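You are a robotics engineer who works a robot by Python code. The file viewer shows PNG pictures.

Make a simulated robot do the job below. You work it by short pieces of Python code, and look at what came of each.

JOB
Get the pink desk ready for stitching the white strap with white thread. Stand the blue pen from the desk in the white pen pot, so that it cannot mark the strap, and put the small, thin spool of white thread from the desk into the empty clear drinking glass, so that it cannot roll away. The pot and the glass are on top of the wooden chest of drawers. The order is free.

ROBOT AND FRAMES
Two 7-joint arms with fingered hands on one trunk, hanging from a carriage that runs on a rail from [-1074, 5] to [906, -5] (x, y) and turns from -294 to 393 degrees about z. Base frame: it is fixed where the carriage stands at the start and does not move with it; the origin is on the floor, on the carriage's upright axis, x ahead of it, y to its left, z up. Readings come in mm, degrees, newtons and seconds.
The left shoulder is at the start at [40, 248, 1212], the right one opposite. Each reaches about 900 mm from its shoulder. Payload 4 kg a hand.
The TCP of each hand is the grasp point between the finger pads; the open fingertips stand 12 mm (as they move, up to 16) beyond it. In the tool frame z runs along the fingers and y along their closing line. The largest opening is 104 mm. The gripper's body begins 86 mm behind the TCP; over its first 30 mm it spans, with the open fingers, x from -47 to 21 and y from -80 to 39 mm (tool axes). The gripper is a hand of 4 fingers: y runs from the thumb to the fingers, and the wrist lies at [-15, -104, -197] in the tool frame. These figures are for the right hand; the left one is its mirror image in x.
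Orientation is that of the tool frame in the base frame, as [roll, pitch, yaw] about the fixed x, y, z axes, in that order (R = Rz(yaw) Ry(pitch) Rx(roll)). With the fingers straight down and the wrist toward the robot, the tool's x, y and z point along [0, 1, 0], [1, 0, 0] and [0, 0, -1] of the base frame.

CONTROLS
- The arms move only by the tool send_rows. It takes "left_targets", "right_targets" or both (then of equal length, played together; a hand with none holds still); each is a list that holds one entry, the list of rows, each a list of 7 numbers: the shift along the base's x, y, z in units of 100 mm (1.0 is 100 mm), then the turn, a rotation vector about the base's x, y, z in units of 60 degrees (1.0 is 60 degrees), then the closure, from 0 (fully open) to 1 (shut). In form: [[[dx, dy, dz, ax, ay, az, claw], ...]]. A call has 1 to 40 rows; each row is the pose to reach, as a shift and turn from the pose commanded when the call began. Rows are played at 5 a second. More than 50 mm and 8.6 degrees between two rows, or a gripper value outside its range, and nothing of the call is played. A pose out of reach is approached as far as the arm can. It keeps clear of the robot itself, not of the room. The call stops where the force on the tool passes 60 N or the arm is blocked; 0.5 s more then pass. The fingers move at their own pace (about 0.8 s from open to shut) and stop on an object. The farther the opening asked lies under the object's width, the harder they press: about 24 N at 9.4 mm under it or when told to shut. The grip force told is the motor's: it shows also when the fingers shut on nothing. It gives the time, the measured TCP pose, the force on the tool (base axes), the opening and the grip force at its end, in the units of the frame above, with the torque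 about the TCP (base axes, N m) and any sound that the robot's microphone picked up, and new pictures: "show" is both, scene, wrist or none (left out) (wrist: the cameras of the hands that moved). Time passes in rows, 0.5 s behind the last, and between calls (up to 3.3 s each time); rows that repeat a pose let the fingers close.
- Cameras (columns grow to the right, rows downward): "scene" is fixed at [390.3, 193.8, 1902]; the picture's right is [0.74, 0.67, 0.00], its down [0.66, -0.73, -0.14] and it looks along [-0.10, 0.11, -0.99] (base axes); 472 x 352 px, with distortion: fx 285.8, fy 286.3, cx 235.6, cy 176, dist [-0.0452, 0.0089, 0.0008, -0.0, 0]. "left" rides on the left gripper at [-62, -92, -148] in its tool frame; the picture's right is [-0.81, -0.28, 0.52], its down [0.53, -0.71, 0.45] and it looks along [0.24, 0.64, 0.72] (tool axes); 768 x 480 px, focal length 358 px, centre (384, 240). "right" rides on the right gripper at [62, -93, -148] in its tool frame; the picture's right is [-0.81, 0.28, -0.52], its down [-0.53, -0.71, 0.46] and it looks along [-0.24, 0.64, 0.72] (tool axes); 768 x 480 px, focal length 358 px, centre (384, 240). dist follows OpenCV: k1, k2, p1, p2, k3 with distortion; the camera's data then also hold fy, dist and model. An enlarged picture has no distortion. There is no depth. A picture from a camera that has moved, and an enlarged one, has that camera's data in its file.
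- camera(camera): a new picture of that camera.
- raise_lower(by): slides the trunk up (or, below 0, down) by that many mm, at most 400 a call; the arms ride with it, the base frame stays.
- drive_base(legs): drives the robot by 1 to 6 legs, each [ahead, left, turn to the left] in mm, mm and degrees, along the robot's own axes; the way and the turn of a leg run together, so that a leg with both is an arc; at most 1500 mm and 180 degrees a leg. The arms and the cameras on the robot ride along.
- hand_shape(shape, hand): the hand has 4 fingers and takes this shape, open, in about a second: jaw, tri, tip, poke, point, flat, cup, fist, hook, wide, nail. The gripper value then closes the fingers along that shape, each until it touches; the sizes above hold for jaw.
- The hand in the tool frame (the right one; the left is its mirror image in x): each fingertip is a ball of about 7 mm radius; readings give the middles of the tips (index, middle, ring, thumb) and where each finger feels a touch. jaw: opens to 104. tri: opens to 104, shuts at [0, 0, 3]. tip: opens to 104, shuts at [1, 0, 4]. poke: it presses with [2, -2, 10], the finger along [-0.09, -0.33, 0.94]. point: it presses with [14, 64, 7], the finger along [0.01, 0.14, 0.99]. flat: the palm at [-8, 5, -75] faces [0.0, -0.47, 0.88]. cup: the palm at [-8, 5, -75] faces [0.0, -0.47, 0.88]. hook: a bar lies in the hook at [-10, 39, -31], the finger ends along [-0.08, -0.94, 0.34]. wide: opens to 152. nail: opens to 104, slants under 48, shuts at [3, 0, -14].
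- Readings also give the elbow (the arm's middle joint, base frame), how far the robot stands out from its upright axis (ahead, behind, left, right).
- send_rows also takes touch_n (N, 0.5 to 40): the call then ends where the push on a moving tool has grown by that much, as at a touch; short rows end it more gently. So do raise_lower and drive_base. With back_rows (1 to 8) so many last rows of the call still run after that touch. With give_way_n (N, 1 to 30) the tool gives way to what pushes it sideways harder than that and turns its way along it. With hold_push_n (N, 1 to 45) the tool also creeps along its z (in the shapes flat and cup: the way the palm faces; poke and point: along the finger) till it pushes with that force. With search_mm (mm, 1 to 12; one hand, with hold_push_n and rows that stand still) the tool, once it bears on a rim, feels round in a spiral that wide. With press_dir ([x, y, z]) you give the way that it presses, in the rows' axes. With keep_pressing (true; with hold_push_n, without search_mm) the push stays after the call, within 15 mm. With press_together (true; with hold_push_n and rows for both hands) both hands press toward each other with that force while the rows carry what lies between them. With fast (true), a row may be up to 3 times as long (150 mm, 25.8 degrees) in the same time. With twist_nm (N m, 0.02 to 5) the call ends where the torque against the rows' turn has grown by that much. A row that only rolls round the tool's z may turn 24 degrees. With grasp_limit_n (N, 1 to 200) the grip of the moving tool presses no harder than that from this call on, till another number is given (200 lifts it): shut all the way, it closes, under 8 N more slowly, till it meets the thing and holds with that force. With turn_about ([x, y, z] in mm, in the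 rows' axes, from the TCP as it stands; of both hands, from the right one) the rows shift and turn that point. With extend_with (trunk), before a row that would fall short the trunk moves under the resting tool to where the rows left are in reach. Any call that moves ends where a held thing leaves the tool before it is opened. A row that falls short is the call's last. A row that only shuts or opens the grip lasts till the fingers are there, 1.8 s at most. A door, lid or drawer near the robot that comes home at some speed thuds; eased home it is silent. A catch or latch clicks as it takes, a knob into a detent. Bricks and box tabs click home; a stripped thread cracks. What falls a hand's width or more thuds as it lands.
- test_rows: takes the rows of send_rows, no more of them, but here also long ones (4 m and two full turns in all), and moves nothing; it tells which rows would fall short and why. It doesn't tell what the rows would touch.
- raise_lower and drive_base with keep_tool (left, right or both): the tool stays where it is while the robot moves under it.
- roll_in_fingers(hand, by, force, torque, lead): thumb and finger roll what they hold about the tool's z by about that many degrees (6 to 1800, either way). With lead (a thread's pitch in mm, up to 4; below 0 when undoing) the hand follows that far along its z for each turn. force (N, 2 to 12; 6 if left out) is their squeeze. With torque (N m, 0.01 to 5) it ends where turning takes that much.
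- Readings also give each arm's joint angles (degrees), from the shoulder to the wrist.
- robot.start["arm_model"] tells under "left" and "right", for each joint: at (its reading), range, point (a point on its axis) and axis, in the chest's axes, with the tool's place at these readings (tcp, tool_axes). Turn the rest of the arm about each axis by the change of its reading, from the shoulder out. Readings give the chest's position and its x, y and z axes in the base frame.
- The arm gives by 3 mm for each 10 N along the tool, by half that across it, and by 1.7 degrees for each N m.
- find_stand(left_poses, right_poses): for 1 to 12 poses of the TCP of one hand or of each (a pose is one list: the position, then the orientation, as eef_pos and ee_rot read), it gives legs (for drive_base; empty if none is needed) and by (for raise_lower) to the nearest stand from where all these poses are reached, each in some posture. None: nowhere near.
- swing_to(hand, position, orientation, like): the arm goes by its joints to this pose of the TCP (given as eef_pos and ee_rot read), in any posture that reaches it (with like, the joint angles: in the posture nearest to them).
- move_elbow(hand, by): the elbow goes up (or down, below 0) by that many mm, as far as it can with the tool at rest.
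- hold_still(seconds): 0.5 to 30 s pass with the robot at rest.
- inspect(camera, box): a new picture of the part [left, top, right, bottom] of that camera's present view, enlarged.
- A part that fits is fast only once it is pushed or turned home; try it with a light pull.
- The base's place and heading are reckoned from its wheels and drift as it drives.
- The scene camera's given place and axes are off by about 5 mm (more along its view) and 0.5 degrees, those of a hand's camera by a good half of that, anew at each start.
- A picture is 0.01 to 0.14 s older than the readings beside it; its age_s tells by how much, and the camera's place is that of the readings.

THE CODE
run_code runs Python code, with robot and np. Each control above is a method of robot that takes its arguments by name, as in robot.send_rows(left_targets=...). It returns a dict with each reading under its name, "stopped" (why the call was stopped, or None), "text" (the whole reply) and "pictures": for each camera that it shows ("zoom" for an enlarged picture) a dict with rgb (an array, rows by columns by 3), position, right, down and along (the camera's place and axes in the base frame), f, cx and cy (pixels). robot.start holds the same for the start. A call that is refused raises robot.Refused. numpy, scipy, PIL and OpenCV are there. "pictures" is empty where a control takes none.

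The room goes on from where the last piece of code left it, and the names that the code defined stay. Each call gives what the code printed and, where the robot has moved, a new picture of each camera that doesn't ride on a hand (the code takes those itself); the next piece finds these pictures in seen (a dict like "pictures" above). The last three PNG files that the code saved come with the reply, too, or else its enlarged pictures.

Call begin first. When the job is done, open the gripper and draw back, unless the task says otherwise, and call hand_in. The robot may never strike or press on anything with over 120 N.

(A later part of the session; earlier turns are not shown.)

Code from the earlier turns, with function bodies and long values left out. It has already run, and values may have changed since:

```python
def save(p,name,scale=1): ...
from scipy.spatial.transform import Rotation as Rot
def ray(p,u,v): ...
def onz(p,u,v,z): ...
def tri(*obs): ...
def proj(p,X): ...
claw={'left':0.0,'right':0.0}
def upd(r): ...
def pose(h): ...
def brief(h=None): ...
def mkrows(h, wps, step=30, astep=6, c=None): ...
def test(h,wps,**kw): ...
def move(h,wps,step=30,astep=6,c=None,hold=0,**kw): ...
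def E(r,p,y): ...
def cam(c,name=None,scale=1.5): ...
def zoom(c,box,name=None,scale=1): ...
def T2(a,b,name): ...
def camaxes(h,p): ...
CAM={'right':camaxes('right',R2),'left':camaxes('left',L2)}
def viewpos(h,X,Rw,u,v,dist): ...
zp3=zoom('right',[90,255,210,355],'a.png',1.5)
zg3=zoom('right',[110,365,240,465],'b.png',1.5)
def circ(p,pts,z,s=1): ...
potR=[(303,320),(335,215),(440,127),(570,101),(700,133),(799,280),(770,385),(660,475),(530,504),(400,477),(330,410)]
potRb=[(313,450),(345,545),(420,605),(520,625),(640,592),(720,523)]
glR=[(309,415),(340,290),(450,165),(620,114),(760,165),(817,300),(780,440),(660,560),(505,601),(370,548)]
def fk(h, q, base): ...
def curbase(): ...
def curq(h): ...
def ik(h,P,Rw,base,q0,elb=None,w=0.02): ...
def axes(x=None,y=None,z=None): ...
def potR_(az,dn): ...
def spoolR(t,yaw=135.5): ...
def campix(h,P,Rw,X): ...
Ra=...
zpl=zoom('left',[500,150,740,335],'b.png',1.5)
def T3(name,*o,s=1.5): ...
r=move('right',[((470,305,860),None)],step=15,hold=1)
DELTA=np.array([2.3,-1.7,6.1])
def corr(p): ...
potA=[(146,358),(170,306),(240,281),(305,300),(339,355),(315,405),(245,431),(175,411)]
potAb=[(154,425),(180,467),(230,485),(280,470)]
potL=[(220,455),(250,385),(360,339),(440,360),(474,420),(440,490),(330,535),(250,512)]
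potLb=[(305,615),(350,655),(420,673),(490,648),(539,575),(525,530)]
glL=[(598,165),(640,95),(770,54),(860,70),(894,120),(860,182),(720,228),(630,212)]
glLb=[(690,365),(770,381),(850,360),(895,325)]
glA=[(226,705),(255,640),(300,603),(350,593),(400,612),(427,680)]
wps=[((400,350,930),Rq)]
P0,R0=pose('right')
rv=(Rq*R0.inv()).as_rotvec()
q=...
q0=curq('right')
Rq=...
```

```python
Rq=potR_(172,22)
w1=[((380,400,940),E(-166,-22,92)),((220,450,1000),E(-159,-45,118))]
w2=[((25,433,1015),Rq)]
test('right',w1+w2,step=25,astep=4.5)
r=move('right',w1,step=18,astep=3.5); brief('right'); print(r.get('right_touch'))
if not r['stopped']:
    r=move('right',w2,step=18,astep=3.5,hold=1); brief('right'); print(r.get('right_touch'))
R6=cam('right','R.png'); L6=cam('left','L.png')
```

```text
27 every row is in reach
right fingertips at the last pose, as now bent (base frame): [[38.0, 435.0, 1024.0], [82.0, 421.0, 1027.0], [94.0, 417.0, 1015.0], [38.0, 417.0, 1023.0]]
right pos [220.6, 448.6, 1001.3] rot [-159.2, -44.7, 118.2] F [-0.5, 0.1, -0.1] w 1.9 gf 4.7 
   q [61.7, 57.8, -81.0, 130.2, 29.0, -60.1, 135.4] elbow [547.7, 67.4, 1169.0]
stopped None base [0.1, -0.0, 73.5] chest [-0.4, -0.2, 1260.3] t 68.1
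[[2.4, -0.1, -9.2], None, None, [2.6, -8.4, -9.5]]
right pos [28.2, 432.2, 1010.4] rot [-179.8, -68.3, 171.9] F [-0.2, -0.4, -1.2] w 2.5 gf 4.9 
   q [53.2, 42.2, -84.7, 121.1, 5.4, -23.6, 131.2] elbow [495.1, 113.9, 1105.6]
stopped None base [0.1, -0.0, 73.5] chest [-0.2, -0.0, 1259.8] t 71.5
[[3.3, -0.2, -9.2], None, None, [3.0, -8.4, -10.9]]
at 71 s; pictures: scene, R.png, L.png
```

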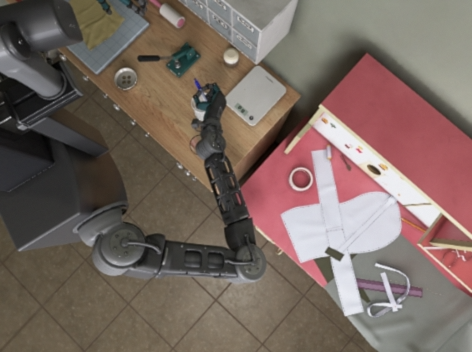

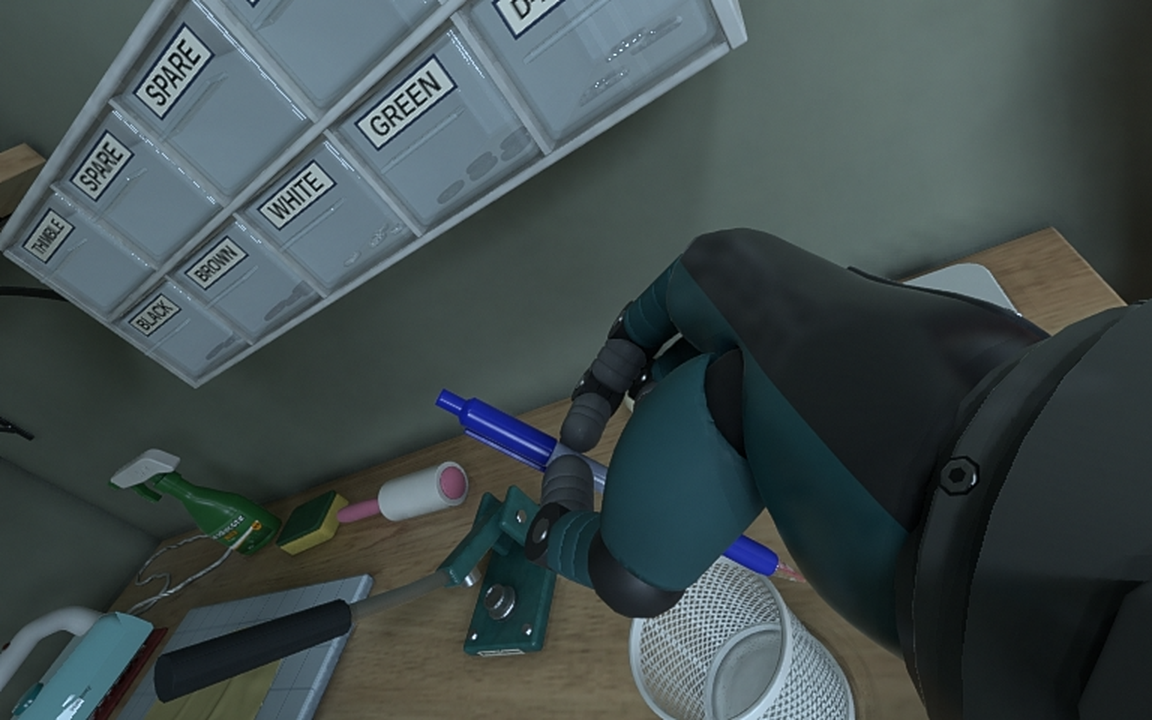

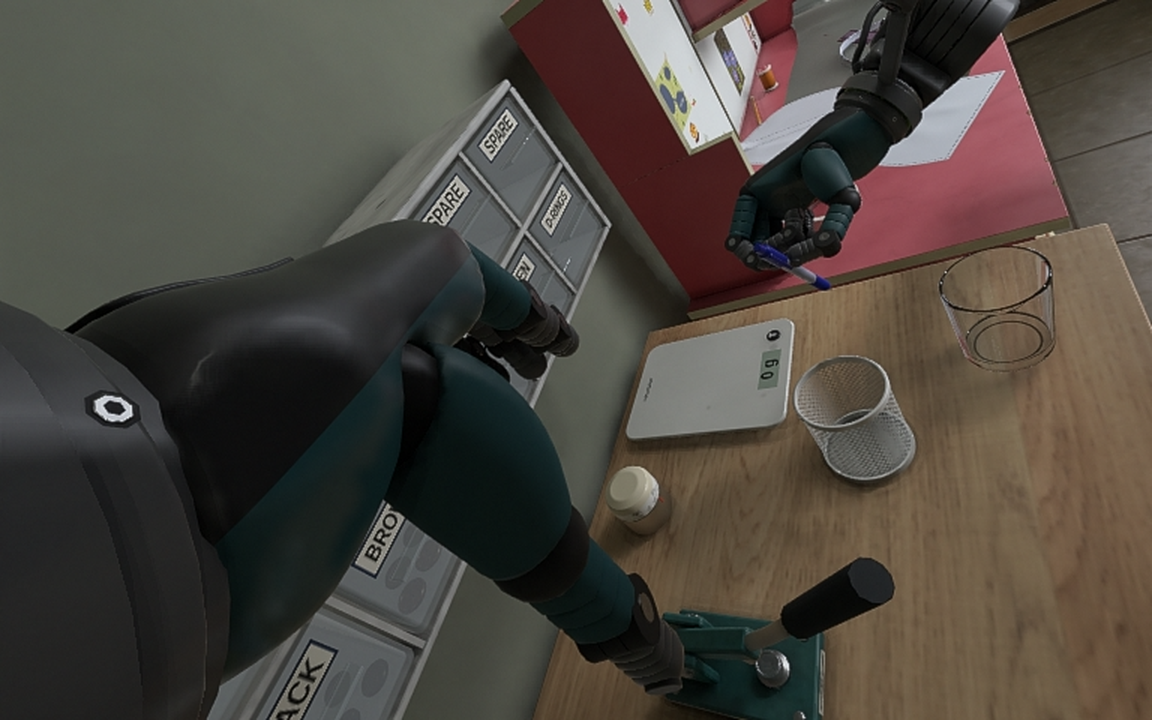

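```python
P,Rh=pose('right')
z7=zoom('right',[400,320,600,445],'a.png',1.2)
z8=zoom('left',[460,130,660,330],'b.png',1.5)
G=np.array([3,-4,-9.])
print('grasp pt',P+Rh.apply(G),'pix L',proj(z8,P+Rh.apply(G))*1.5, 'tip pred',P+Rh.apply(G+[-87,0,0]),proj(z8,P+Rh.apply(G+[-87,0,0]))*1.5,proj(corr(z7),P+Rh.apply(G+[-87,0,0]))*1.2)
```

```text
grasp pt [  34.8  427.2 1016.5] pix L [430.5 165.2] tip pred [ 66.7 422.7 935.7] [529.1 260. ] [483.2 316.8]
at 71 s; pictures: a.png, b.png
```

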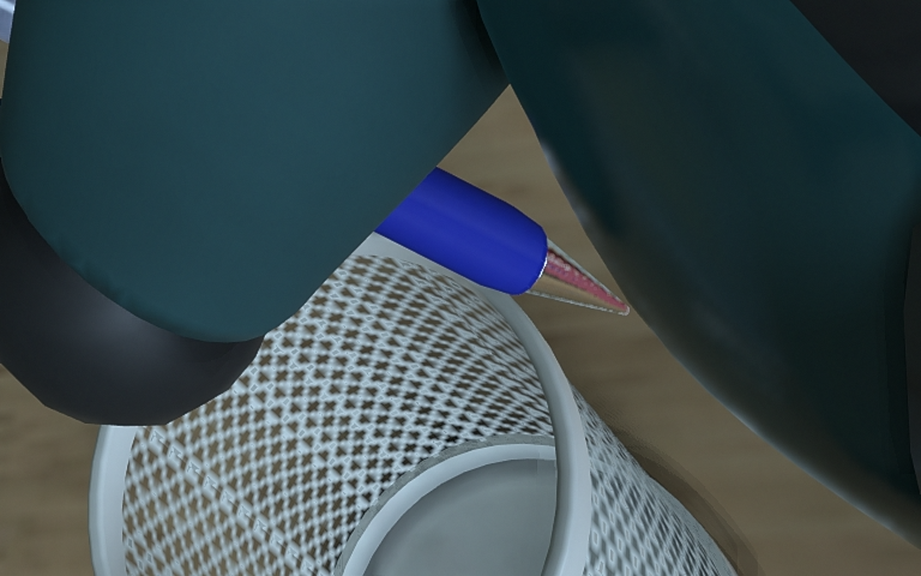

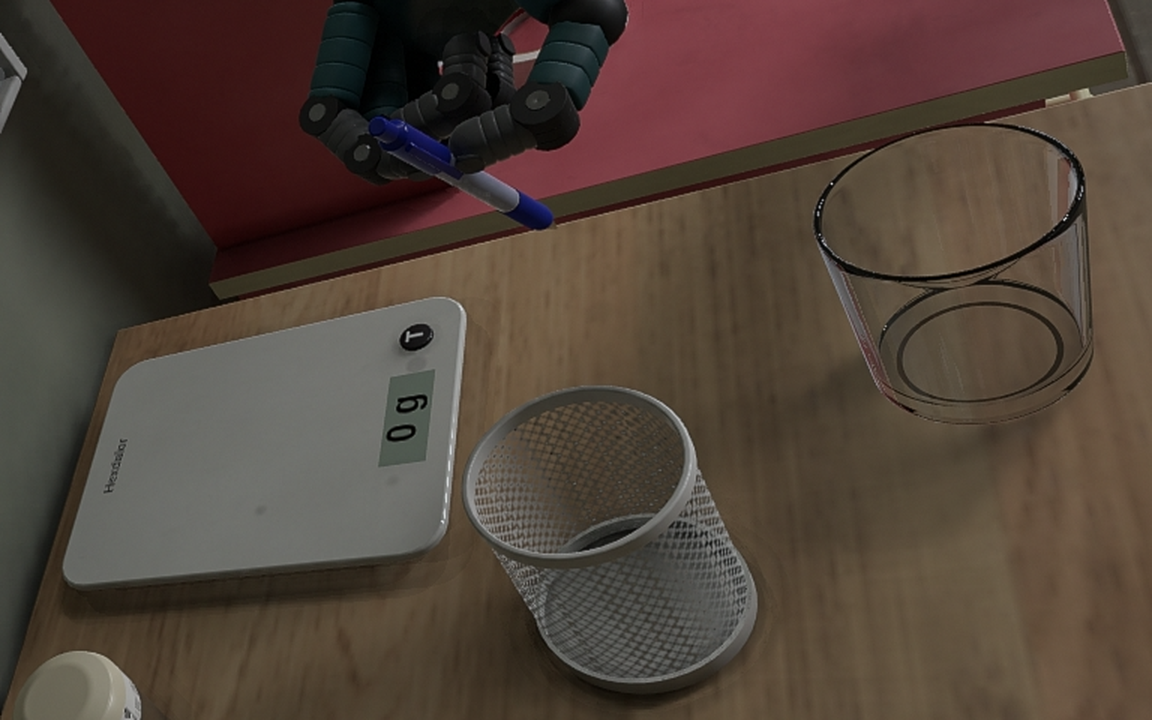

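```python
def corrL(p):
    q=dict(p); q['position']=np.array(p['position'])+np.array([0,7.,3.]); return q
print(proj(corrL(z8),P+Rh.apply(G))*1.5)
tipW,res=tri((corr(z7),628/1.2,313/1.2),(corrL(z8),557/1.5,227/1.5)); print(tipW,res,Rh.inv().apply(tipW-P))
topW,res=tri((corr(R6),440/1.5,398/1.5),(corrL(z8),376/1.5,126/1.5)); print(topW,res,Rh.inv().apply(topW-P), np.linalg.norm(topW-tipW))
potB=[(90,500),(100,430),(490,285),(560,370),(588,480),(588,570)]
potL8=[(463,490),(500,422),(600,386),(670,405),(697,465),(665,530),(560,568),(490,545)]
for z in (870,877,885): print(z,circ(corr(z7),potB,z,1.2),circ(corrL(z8),potL8,z,1.5))
```

```text
[455.2 165.6]
[ 83.5 420.7 936.6] [0.0, 0.0] [-89.4  -3.7 -25. ]
[  13.2  434.6 1055.4] [1.5, 1.5] [47.4  0.3 -2.5] 138.7016264248445
870 (array([ 14.5, 431.9,  42.2]), np.float64(0.5432104053536975)) (array([ 17.5, 433.4,  42.7]), np.float64(0.9961888695820775))
877 (array([ 17.8, 429. ,  41.1]), np.float64(0.5281478335414249)) (array([ 11.9, 431.3,  42. ]), np.float64(0.9796408827899583))
885 (array([ 21.6, 425.7,  39.7]), np.float64(0.5109334571135875)) (array([  5.6, 428.9,  41.2]), np.float64(0.9607288960463265))
at 71 s; pictures: none, as the robot has not moved
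```

```python
TIP=np.array([-89,-4,-25.]); POT=np.array([16,431.])
Rq=potR_(172,12)
dirn=np.array([np.cos(np.radians(172)),np.sin(np.radians(172))])
tipxy=POT-dirn*19
def tcp_for(z): return np.array([*tipxy,z])-Rq.apply(TIP)
print(tcp_for(890),tcp_for(830))
r=move('right',[(tcp_for(925),Rq),(tcp_for(888),Rq)],step=12,astep=3,hold=1); brief('right')
z7=zoom('right',[380,300,660,475],'a.png',1.2)
z8=zoom('left',[460,150,660,350],'b.png',1.5)
zoom('scene',[165,65,255,165],'c.png',2);
```

```text
[ -7.2 438.3 971.9] [ -7.2 438.3 911.9]
right pos [-9.8, 440.6, 971.4] rot [179.4, -77.7, 172.6] F [-0.4, 0.4, 0.0] w 4.3 gf 5.3 
   q [34.8, 33.1, -74.2, 110.4, -7.3, -13.5, 132.9] elbow [442.1, 89.2, 1030.0]
stopped None base [0.1, -0.0, 73.5] chest [-0.0, -0.0, 1259.8] t 73.6
at 74 s; pictures: scene, a.png, b.png, c.png
```

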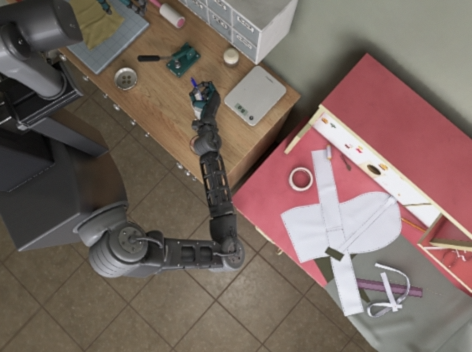

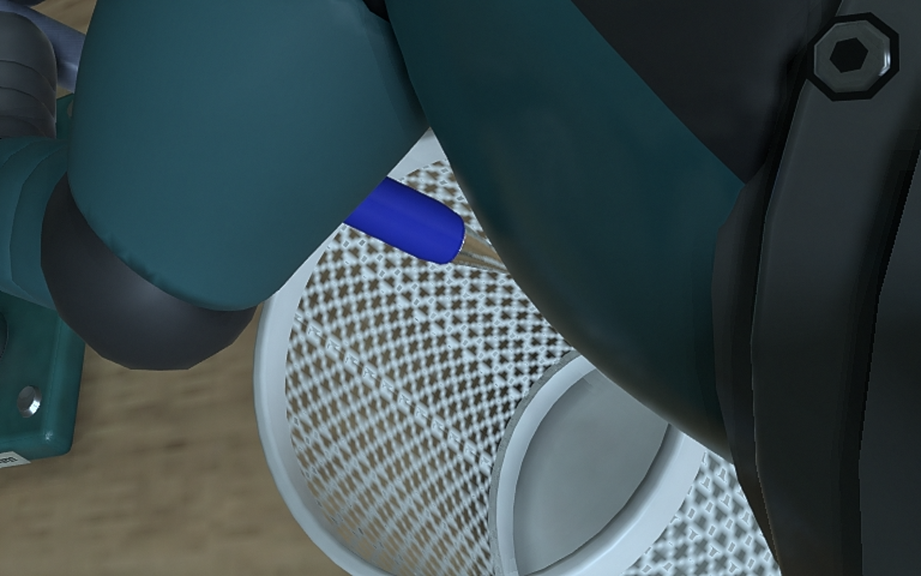

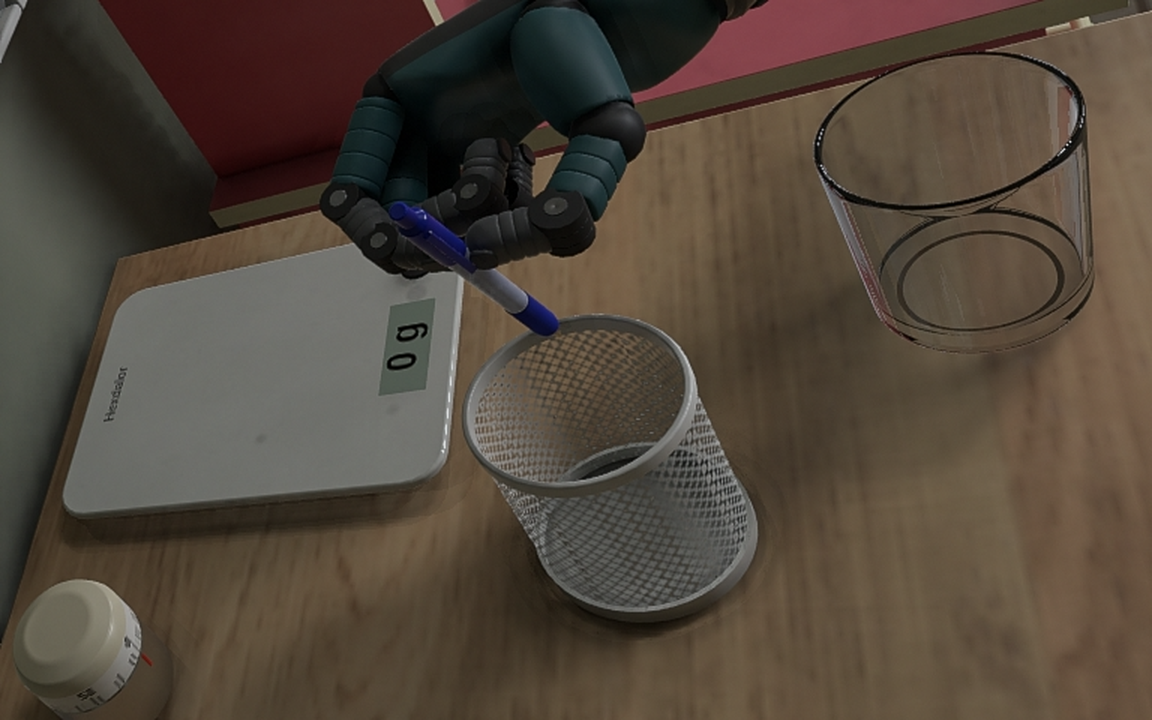

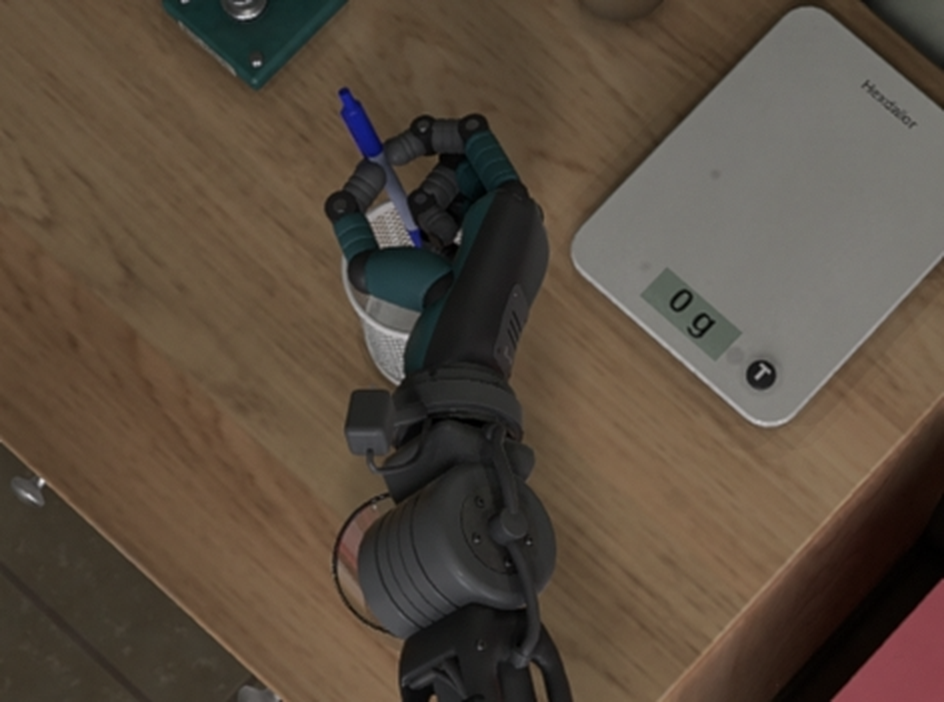

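```python
P,Rh=pose('right')
bl,res=tri((corr(z7),460/1.2,248/1.2),(corrL(z8),548/1.5,326/1.5)); print(bl,res,Rh.inv().apply(bl-P))
TIP=np.array([-89,-2,-27.])
Rq=potR_(174,20)
dirn=np.array([np.cos(np.radians(174)),np.sin(np.radians(174))])
tipxy=POT-dirn*22
print(tcp_for(888),tcp_for(835))
r=move('right',[(tcp_for(890),Rq)],step=8,astep=2.5,hold=1)
r=move('right',[(tcp_for(848),Rq)],step=5,touch_n=2.5); brief('right'); print(r.get('right_touch'))
z7=zoom('right',[380,280,660,455],'a.png',1.2)
z8=zoom('left',[460,150,700,350],'b.png',1.5)
```

```text
[ 30.8 432.8 899.6] [1.5, 1.5] [-79.   -2.2 -25.1]
[-17.4 436.5 962.4] [-17.4 436.5 909.4]
right pos [-17.4, 437.6, 921.4] rot [179.3, -69.9, 175.0] F [0.2, -0.9, -0.3] w 3.4 gf 4.6 
   q [39.8, 31.8, -81.7, 106.1, -7.0, -14.8, 130.9] elbow [440.3, 109.1, 1036.0]
stopped None base [0.1, -0.0, 73.5] chest [-0.1, -0.1, 1259.7] t 77.1
[[0.7, -0.1, -10.2], None, None, [2.0, -8.0, -12.0]]
at 77 s; pictures: scene, a.png, b.png
```

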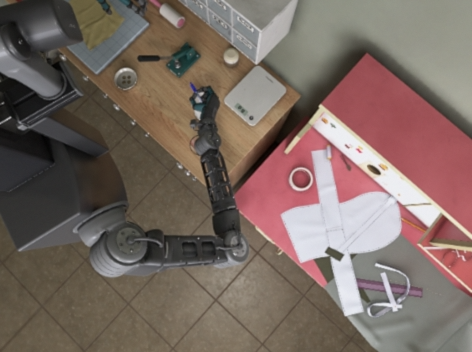

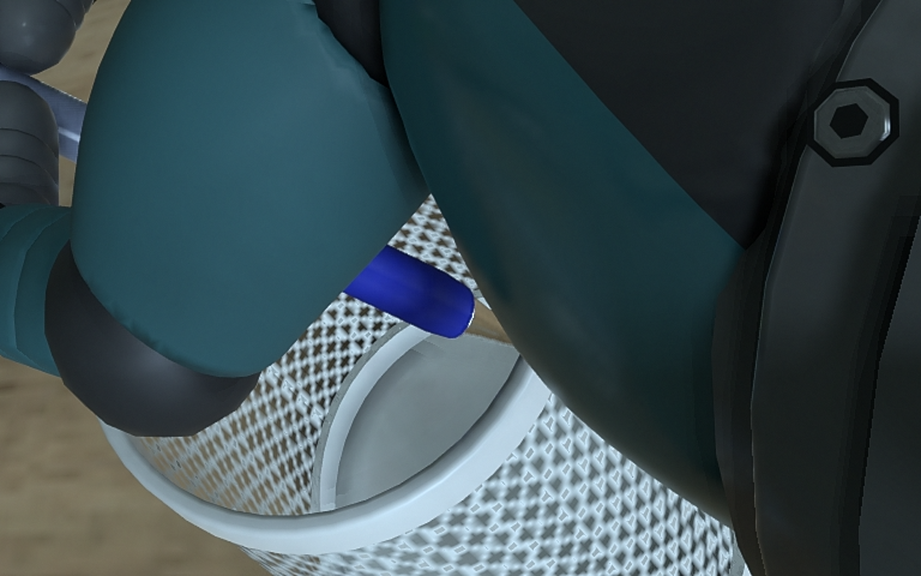

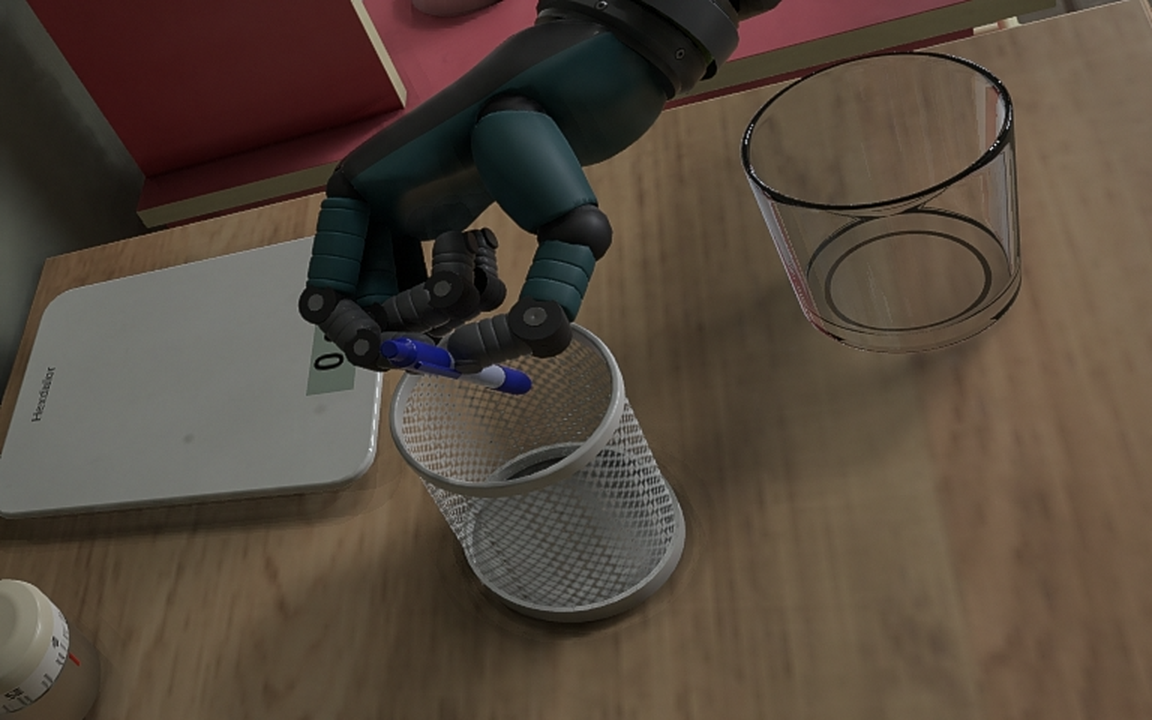

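```python
r=move('right',[(tcp_for(830)+[1,0,0],Rq)],step=3,touch_n=2.0); brief('right'); print(r.get('right_touch'))
z7=zoom('right',[380,280,660,455],'a.png',1.2)
z8=zoom('left',[460,150,700,350],'b.png',1.5)
```

```text
right pos [-16.7, 435.6, 905.3] rot [179.6, -70.0, 174.2] F [0.7, -0.2, 0.1] w 3.3 gf 5.4 
   q [36.4, 31.1, -80.0, 104.1, -9.1, -13.4, 130.2] elbow [436.7, 99.5, 1023.1]
stopped None base [0.1, -0.0, 73.5] chest [-0.1, -0.0, 1259.7] t 78.6
[[0.0, -0.3, -9.6], None, None, [1.8, -7.7, -11.6]]
at 79 s; pictures: scene, a.png, b.png
```

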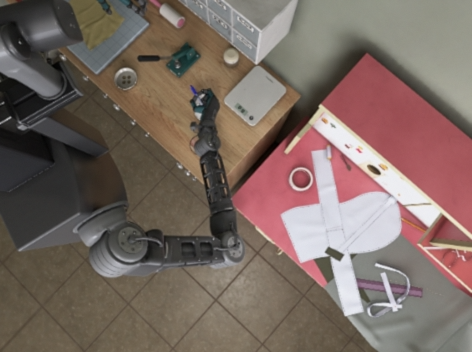

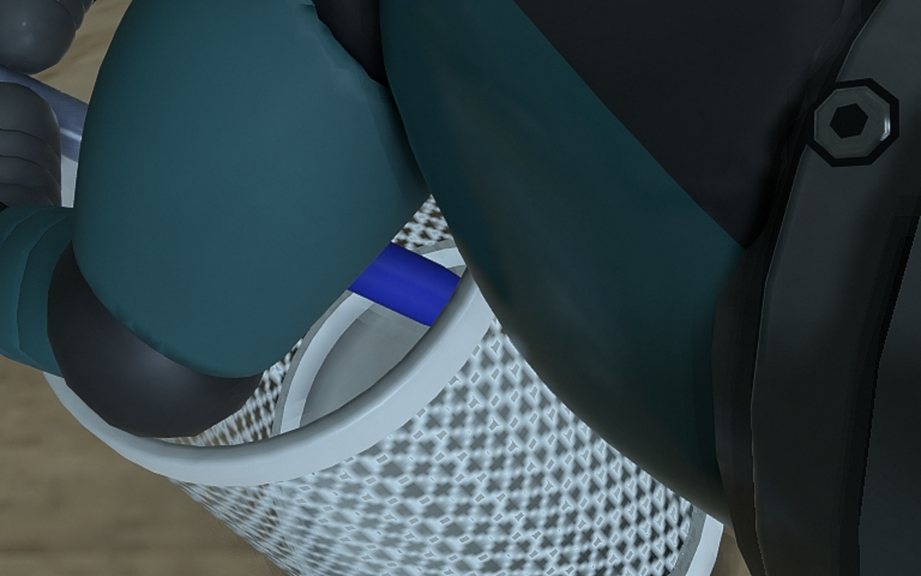

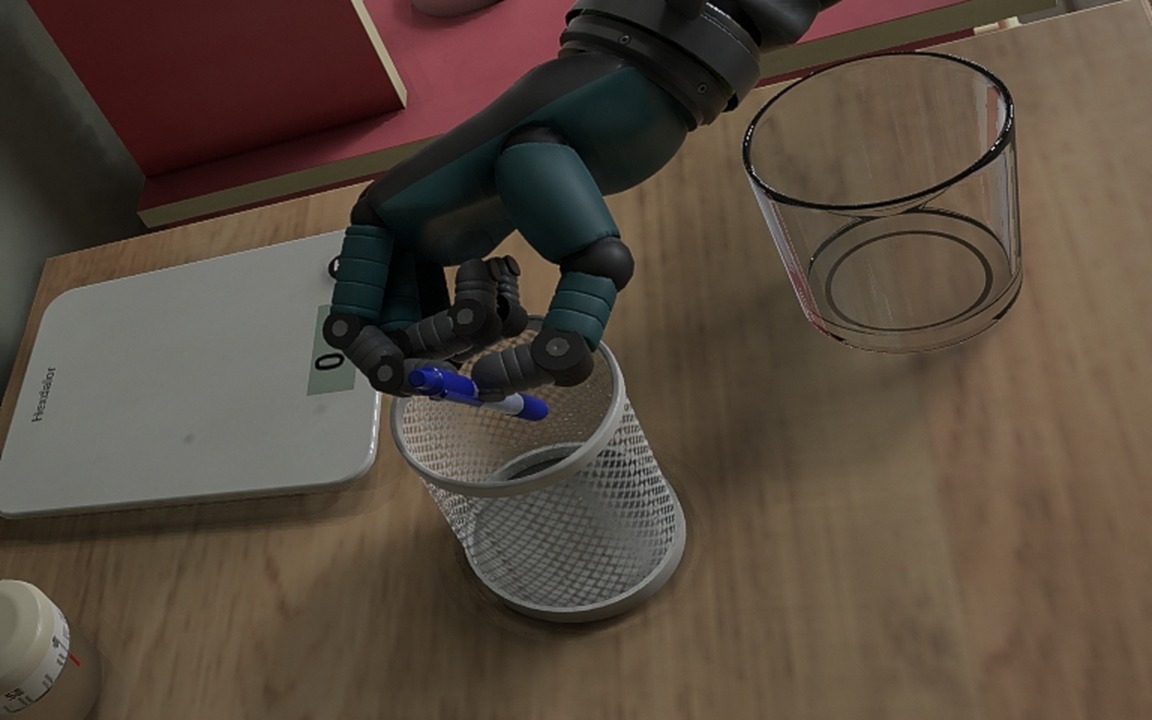

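```python
r=upd(robot.send_rows(right_targets=[[[0,0,0,0,0,0,c] for c in (0.85,0.75,0.65,0.65,0.65)]])); claw['right']=0.65
brief('right'); print(r.get('right_touch')); print(r['text'][-300:])
z7=zoom('right',[330,260,660,466],'a.png',1.2)
z8=zoom('left',[460,150,700,350],'b.png',1.5)
```

```text
right pos [-16.7, 435.5, 905.2] rot [179.9, -70.0, 173.9] F [0.4, -0.1, -0.2] w 36.5 gf 0.1 
   q [36.4, 31.1, -80.0, 104.2, -9.1, -13.4, 130.2] elbow [436.7, 99.5, 1023.1]
stopped None base [0.1, -0.0, 73.5] chest [-0.1, -0.1, 1259.7] t 80.8
None
ht joints allow a turn about the tool's z of: [180.0, -360.0]
trunk travel left (down, up): [-381.0, 382.0]
robot x, y, heading: [0.1, -0.0, 73.5]
stands out: [484.0, 94.0, 578.0, 458.0]
chest position: [-0.1, -0.1, 1259.7]
chest axes: [[0.2818, 0.9595, 0.0], [-0.9595, 0.2818, 0.0], [0.0, 0.0, 1.0]]
at 81 s; pictures: scene, a.png, b.png
```

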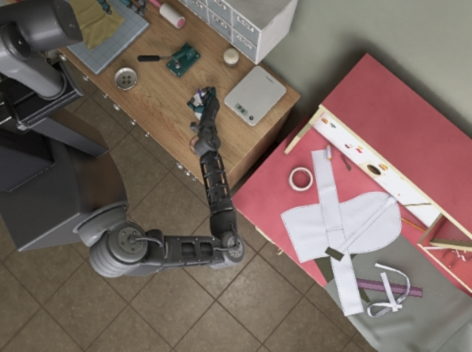

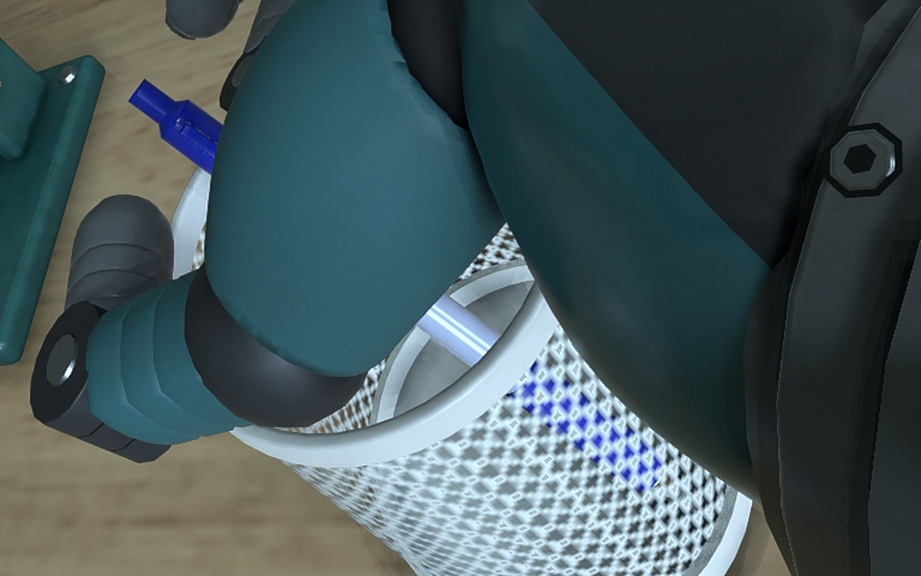

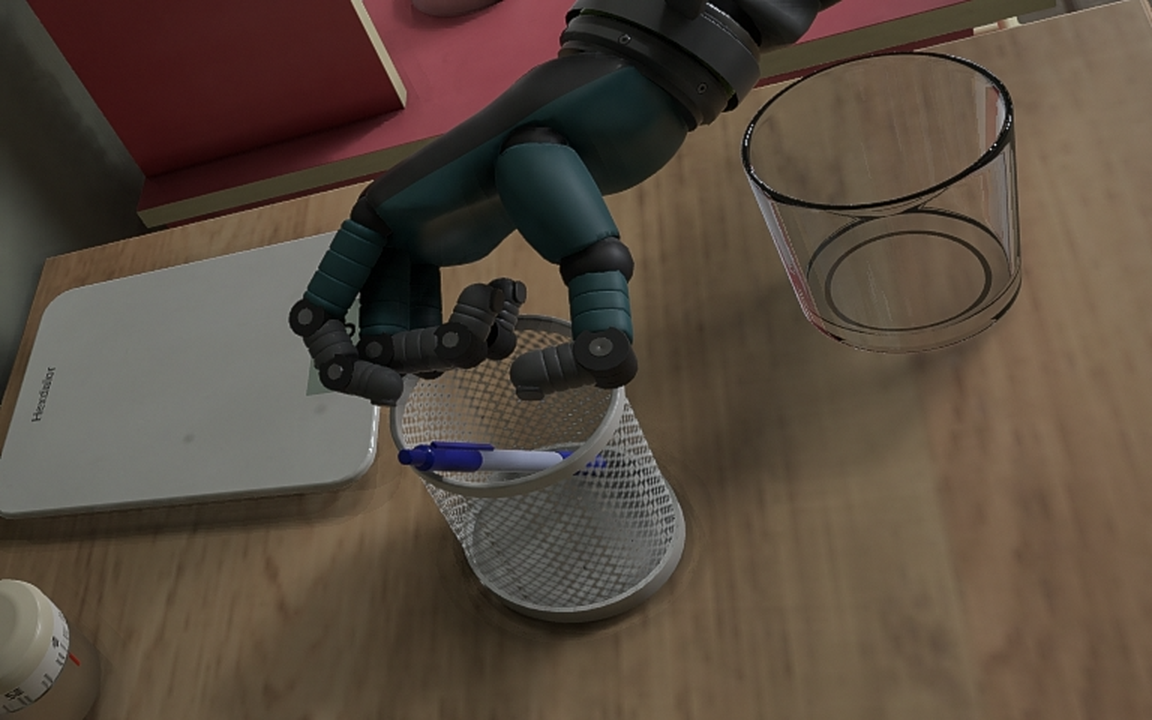

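```python
P,Rh=pose('right')
r=move('right',[(P+[6,0,30],None),(P+[40,-5,110],None)],step=12); 
r=move('right',[((200,380,1040),spoolR(40,150))],step=25,astep=5,hold=1); brief('right')
r=upd(robot.hand_shape(shape='tip',hand='right')); claw['right']=0
r=move('right',[(None,None,0.68)],hold=1); print(r['right_fingertips'],r['right_grip_width'])
z8=zoom('left',[460,150,700,350],'b.png',1.5)
for base in [(100,0,1260,73.5),(150,0,1260,73.5),(130,0,1220,73.5)]:
    q=curq('right'); print(base)
    for P,Rw in [((330,380,1040),spoolR(40,150)),((520,450,950),spoolR(40)),((530,580,830),spoolR(40)),((506,640,752),spoolR(40))]:
        q,e,pts=ik('right',np.array(P),Rw,base,q); print('  ',round(e,1),q,pts[3],pts[5])
```

```text
right pos [200.5, 383.7, 1039.3] rot [-179.5, -40.0, 149.8] F [0.6, 0.3, 0.4] w 36.5 gf 0.0 
   q [72.3, 65.8, -89.4, 143.8, 26.7, -58.3, 121.2] elbow [565.2, 37.5, 1209.9]
stopped None base [0.1, -0.0, 73.5] chest [0.7, -0.5, 1258.6] t 85.7
[[0.2, 23.3, 3.7], [-9.9, -4.8, -46.3], [-25.1, -6.7, -54.7], [0.6, -25.4, 3.5]] 36.3
(100, 0, 1260, 73.5)
   8.7 [ 73.9  71.4 -90.4 142.   31.2 -50.9 115.9] [ 671.1    5.2 1223.2] [ 402.8  230.5 1181.3]
   0.0 [ 67.   76.3 -92.8 117.4  23.2 -33.1 119.8] [ 672.4  -25.8 1216.9] [ 545.4  278.5 1091.4]
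   0.0 [ 60.5  47.8 -92.2  77.6  19.7 -20.8 120.8] [ 619.6  105.5 1140.4] [555.4 408.5 971.4]
   0.0 [ 56.5  26.7 -92.7  45.8  19.5  -9.7 120.4] [ 534.5  176.3 1091.2] [531.4 468.5 893.4]
(150, 0, 1260, 73.5)
   12.9 [ 73.6  60.8 -90.4 142.   27.9 -60.2 121.9] [ 707.1   61.6 1207.6] [ 401.5  236.1 1182.1]
   0.0 [ 66.3  72.3 -93.  122.   17.8 -40.8 126. ] [ 719.9   -5.5 1207.1] [ 545.4  278.5 1091.4]
   0.0 [ 60.   45.6 -92.6  82.4  13.5 -27.4 127.5] [ 662.1  114.3 1134.5] [555.4 408.5 971.4]
   0.0 [ 55.2  25.7 -91.1  52.1  10.  -16.7 128.6] [ 579.   176.1 1085. ] [531.4 468.5 893.4]
(130, 0, 1220, 73.5)
   18.7 [ 78.1  65.  -85.1 142.   41.5 -58.9 114.4] [ 695.    42.9 1188.5] [ 405.   244.  1186.3]
   0.0 [ 69.1  76.3 -89.5 123.5  28.  -40.4 117.6] [ 703.   -23.9 1182.1] [ 545.4  278.5 1091.4]
   0.0 [ 62.4  49.8 -90.2  86.3  22.5 -28.3 118.6] [ 656.5  101.  1111.8] [555.4 408.5 971.4]
   0.0 [ 57.9  31.5 -89.7  59.8  19.4 -19.5 119.1] [ 587.2  164.9 1064.4] [531.4 468.5 893.4]
at 89 s; pictures: scene, b.png
```

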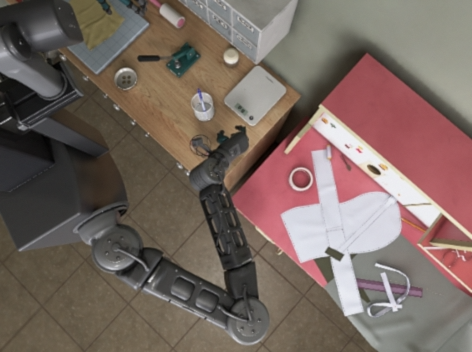

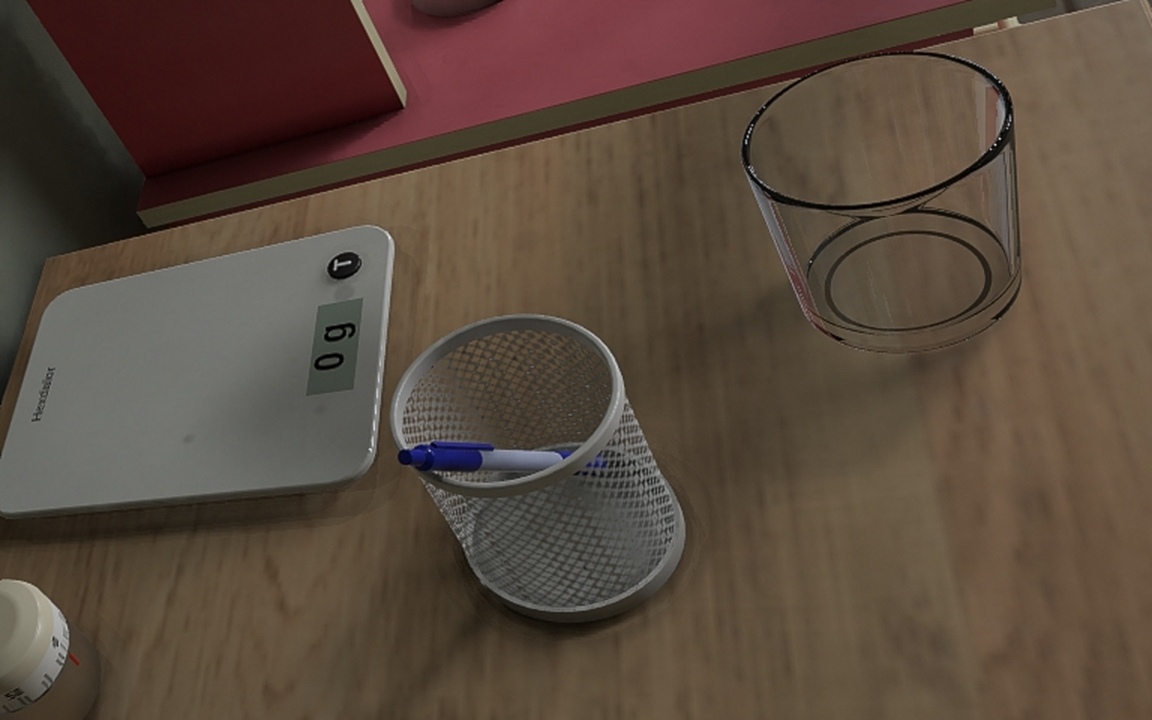

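```python
hd=np.radians(73.5)
r=upd(robot.drive_base(legs=[[120*np.cos(hd),-120*np.sin(hd),0]])); brief()
wps=[((450,420,1000),spoolR(40,140)),((540,500,900),spoolR(40))]
test('right',wps)
r=move('right',wps,step=22,astep=4,hold=1); brief('right')
R9=cam('right','R.png')
u,v=proj(corr(R9),(500,647,750)); print(u,v)
s1=zoom('right',[u-80,v-50,u+80,v+50],'a.png',1.5)
```

```text
left pos [-118.6, 416.9, 1169.7] rot [165.0, -0.2, 120.3] F [-0.9, -1.0, 0.1] w 103.8 gf 0.1 
   q [-11.7, 47.2, 52.4, 138.6, 99.3, -93.0, -14.9] elbow [-359.0, 155.6, 1056.9]
right pos [318.9, 384.3, 1039.4] rot [-179.5, -40.0, 149.9] F [0.8, 0.2, 0.5] w 36.3 gf 0.0 
   q [72.3, 65.8, -89.4, 143.8, 26.7, -58.2, 121.2] elbow [684.6, 37.8, 1214.0]
stopped None base [117.6, 1.7, 73.9] chest [120.5, -1.4, 1258.6] t 90.4
11 every row is in reach
right fingertips at the last pose, as now bent (base frame): [[555.0, 519.0, 896.0], [564.0, 471.0, 929.0], [574.0, 457.0, 925.0], [521.0, 484.0, 897.0]]
right pos [540.7, 502.0, 899.3] rot [-179.7, -40.1, 135.7] F [0.4, -0.6, 0.4] w 36.3 gf 0.1 
   q [64.0, 65.6, -92.4, 103.9, 20.6, -29.6, 121.5] elbow [681.7, 27.5, 1182.4]
stopped None base [118.1, 1.7, 74.0] chest [120.1, -0.7, 1256.6] t 93.8
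297.1718459927147 306.81310078892784
at 94 s; pictures: scene, R.png, a.png
```

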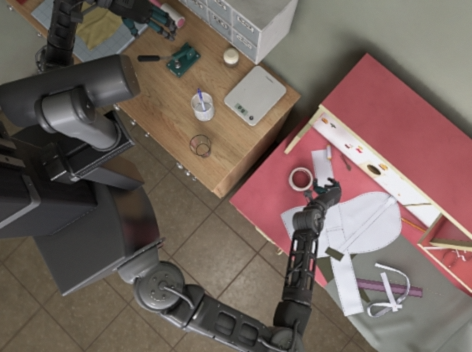

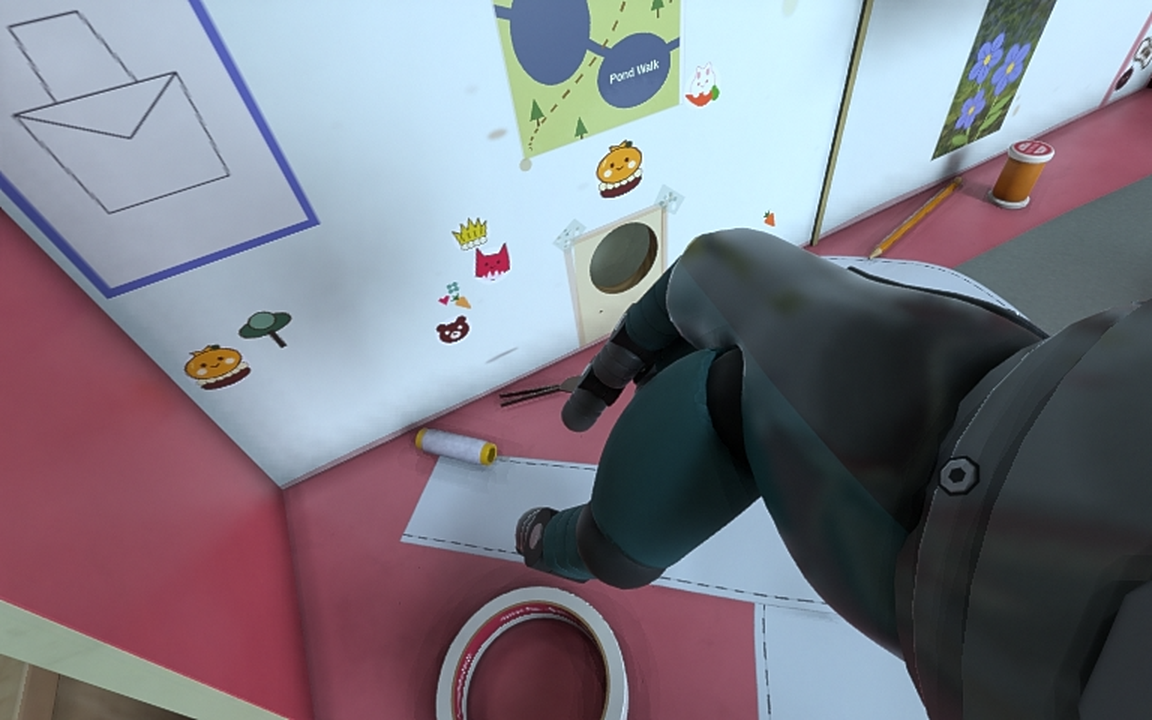

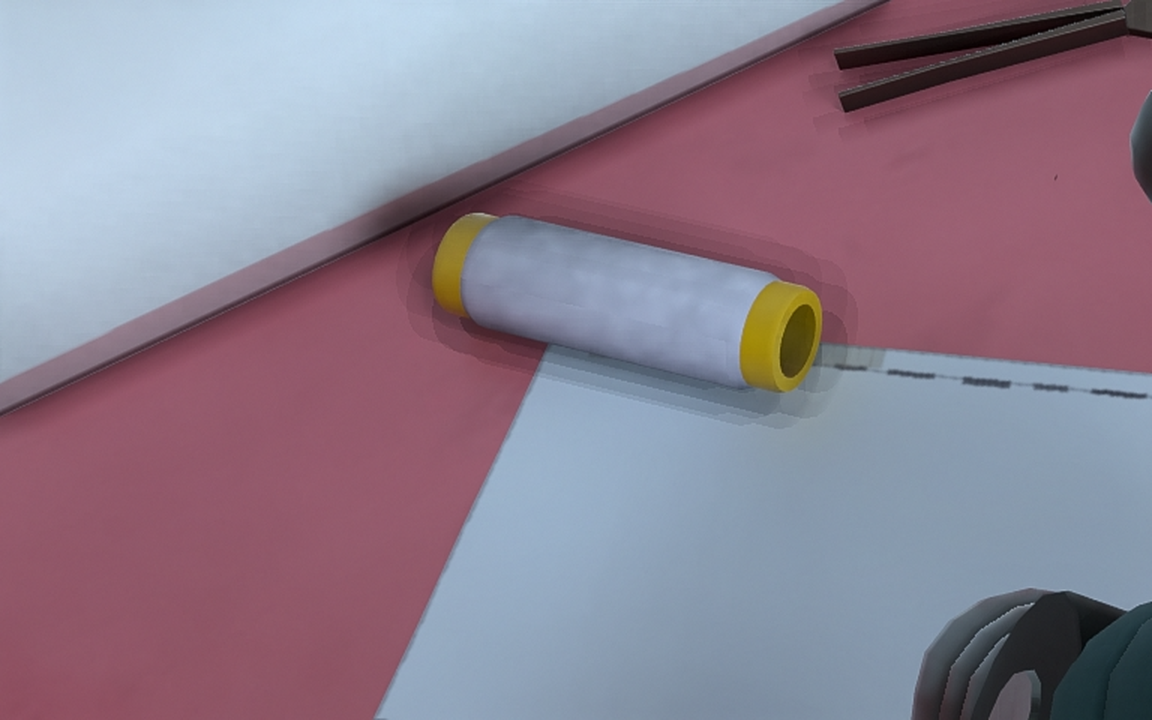

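```python
r=move('right',[((600,570,830),None)],step=20,hold=1); brief('right')
Rx=cam('right'); u,v=proj(corr(Rx),(503,647,750)); print(u,v)
s2=zoom('right',[u-100,v-62,u+100,v+63],'a.png',1.5)
r=move('right',[((530,612,800),None)],step=15,hold=1); brief('right')
Ry=cam('right','R.png'); u,v=proj(corr(Ry),(503,647,750)); print(u,v)
s3=zoom('right',[u-100,v-62,u+100,v+63],'b.png',1.5)
```

```text
right pos [599.7, 568.2, 830.7] rot [-179.8, -40.1, 135.6] F [-0.2, 0.7, 0.6] w 36.3 gf 0.1 
   q [63.7, 51.6, -96.6, 74.9, 26.5, -14.1, 116.2] elbow [652.8, 93.9, 1151.5]
stopped None base [118.1, 1.7, 74.0] chest [120.5, -1.4, 1256.6] t 95.6
227.8398052260756 353.1057531380816
right pos [530.4, 612.0, 799.8] rot [-179.8, -40.1, 135.5] F [-0.5, -0.8, 0.4] w 36.3 gf 0.1 
   q [58.5, 39.2, -91.0, 66.6, 19.9, -18.5, 119.7] elbow [608.5, 141.9, 1114.3]
stopped None base [118.1, 1.7, 74.0] chest [120.6, -0.8, 1257.5] t 97.4
324.9671188105821 335.3180099303561
at 97 s; pictures: scene, a.png, R.png, b.png
```

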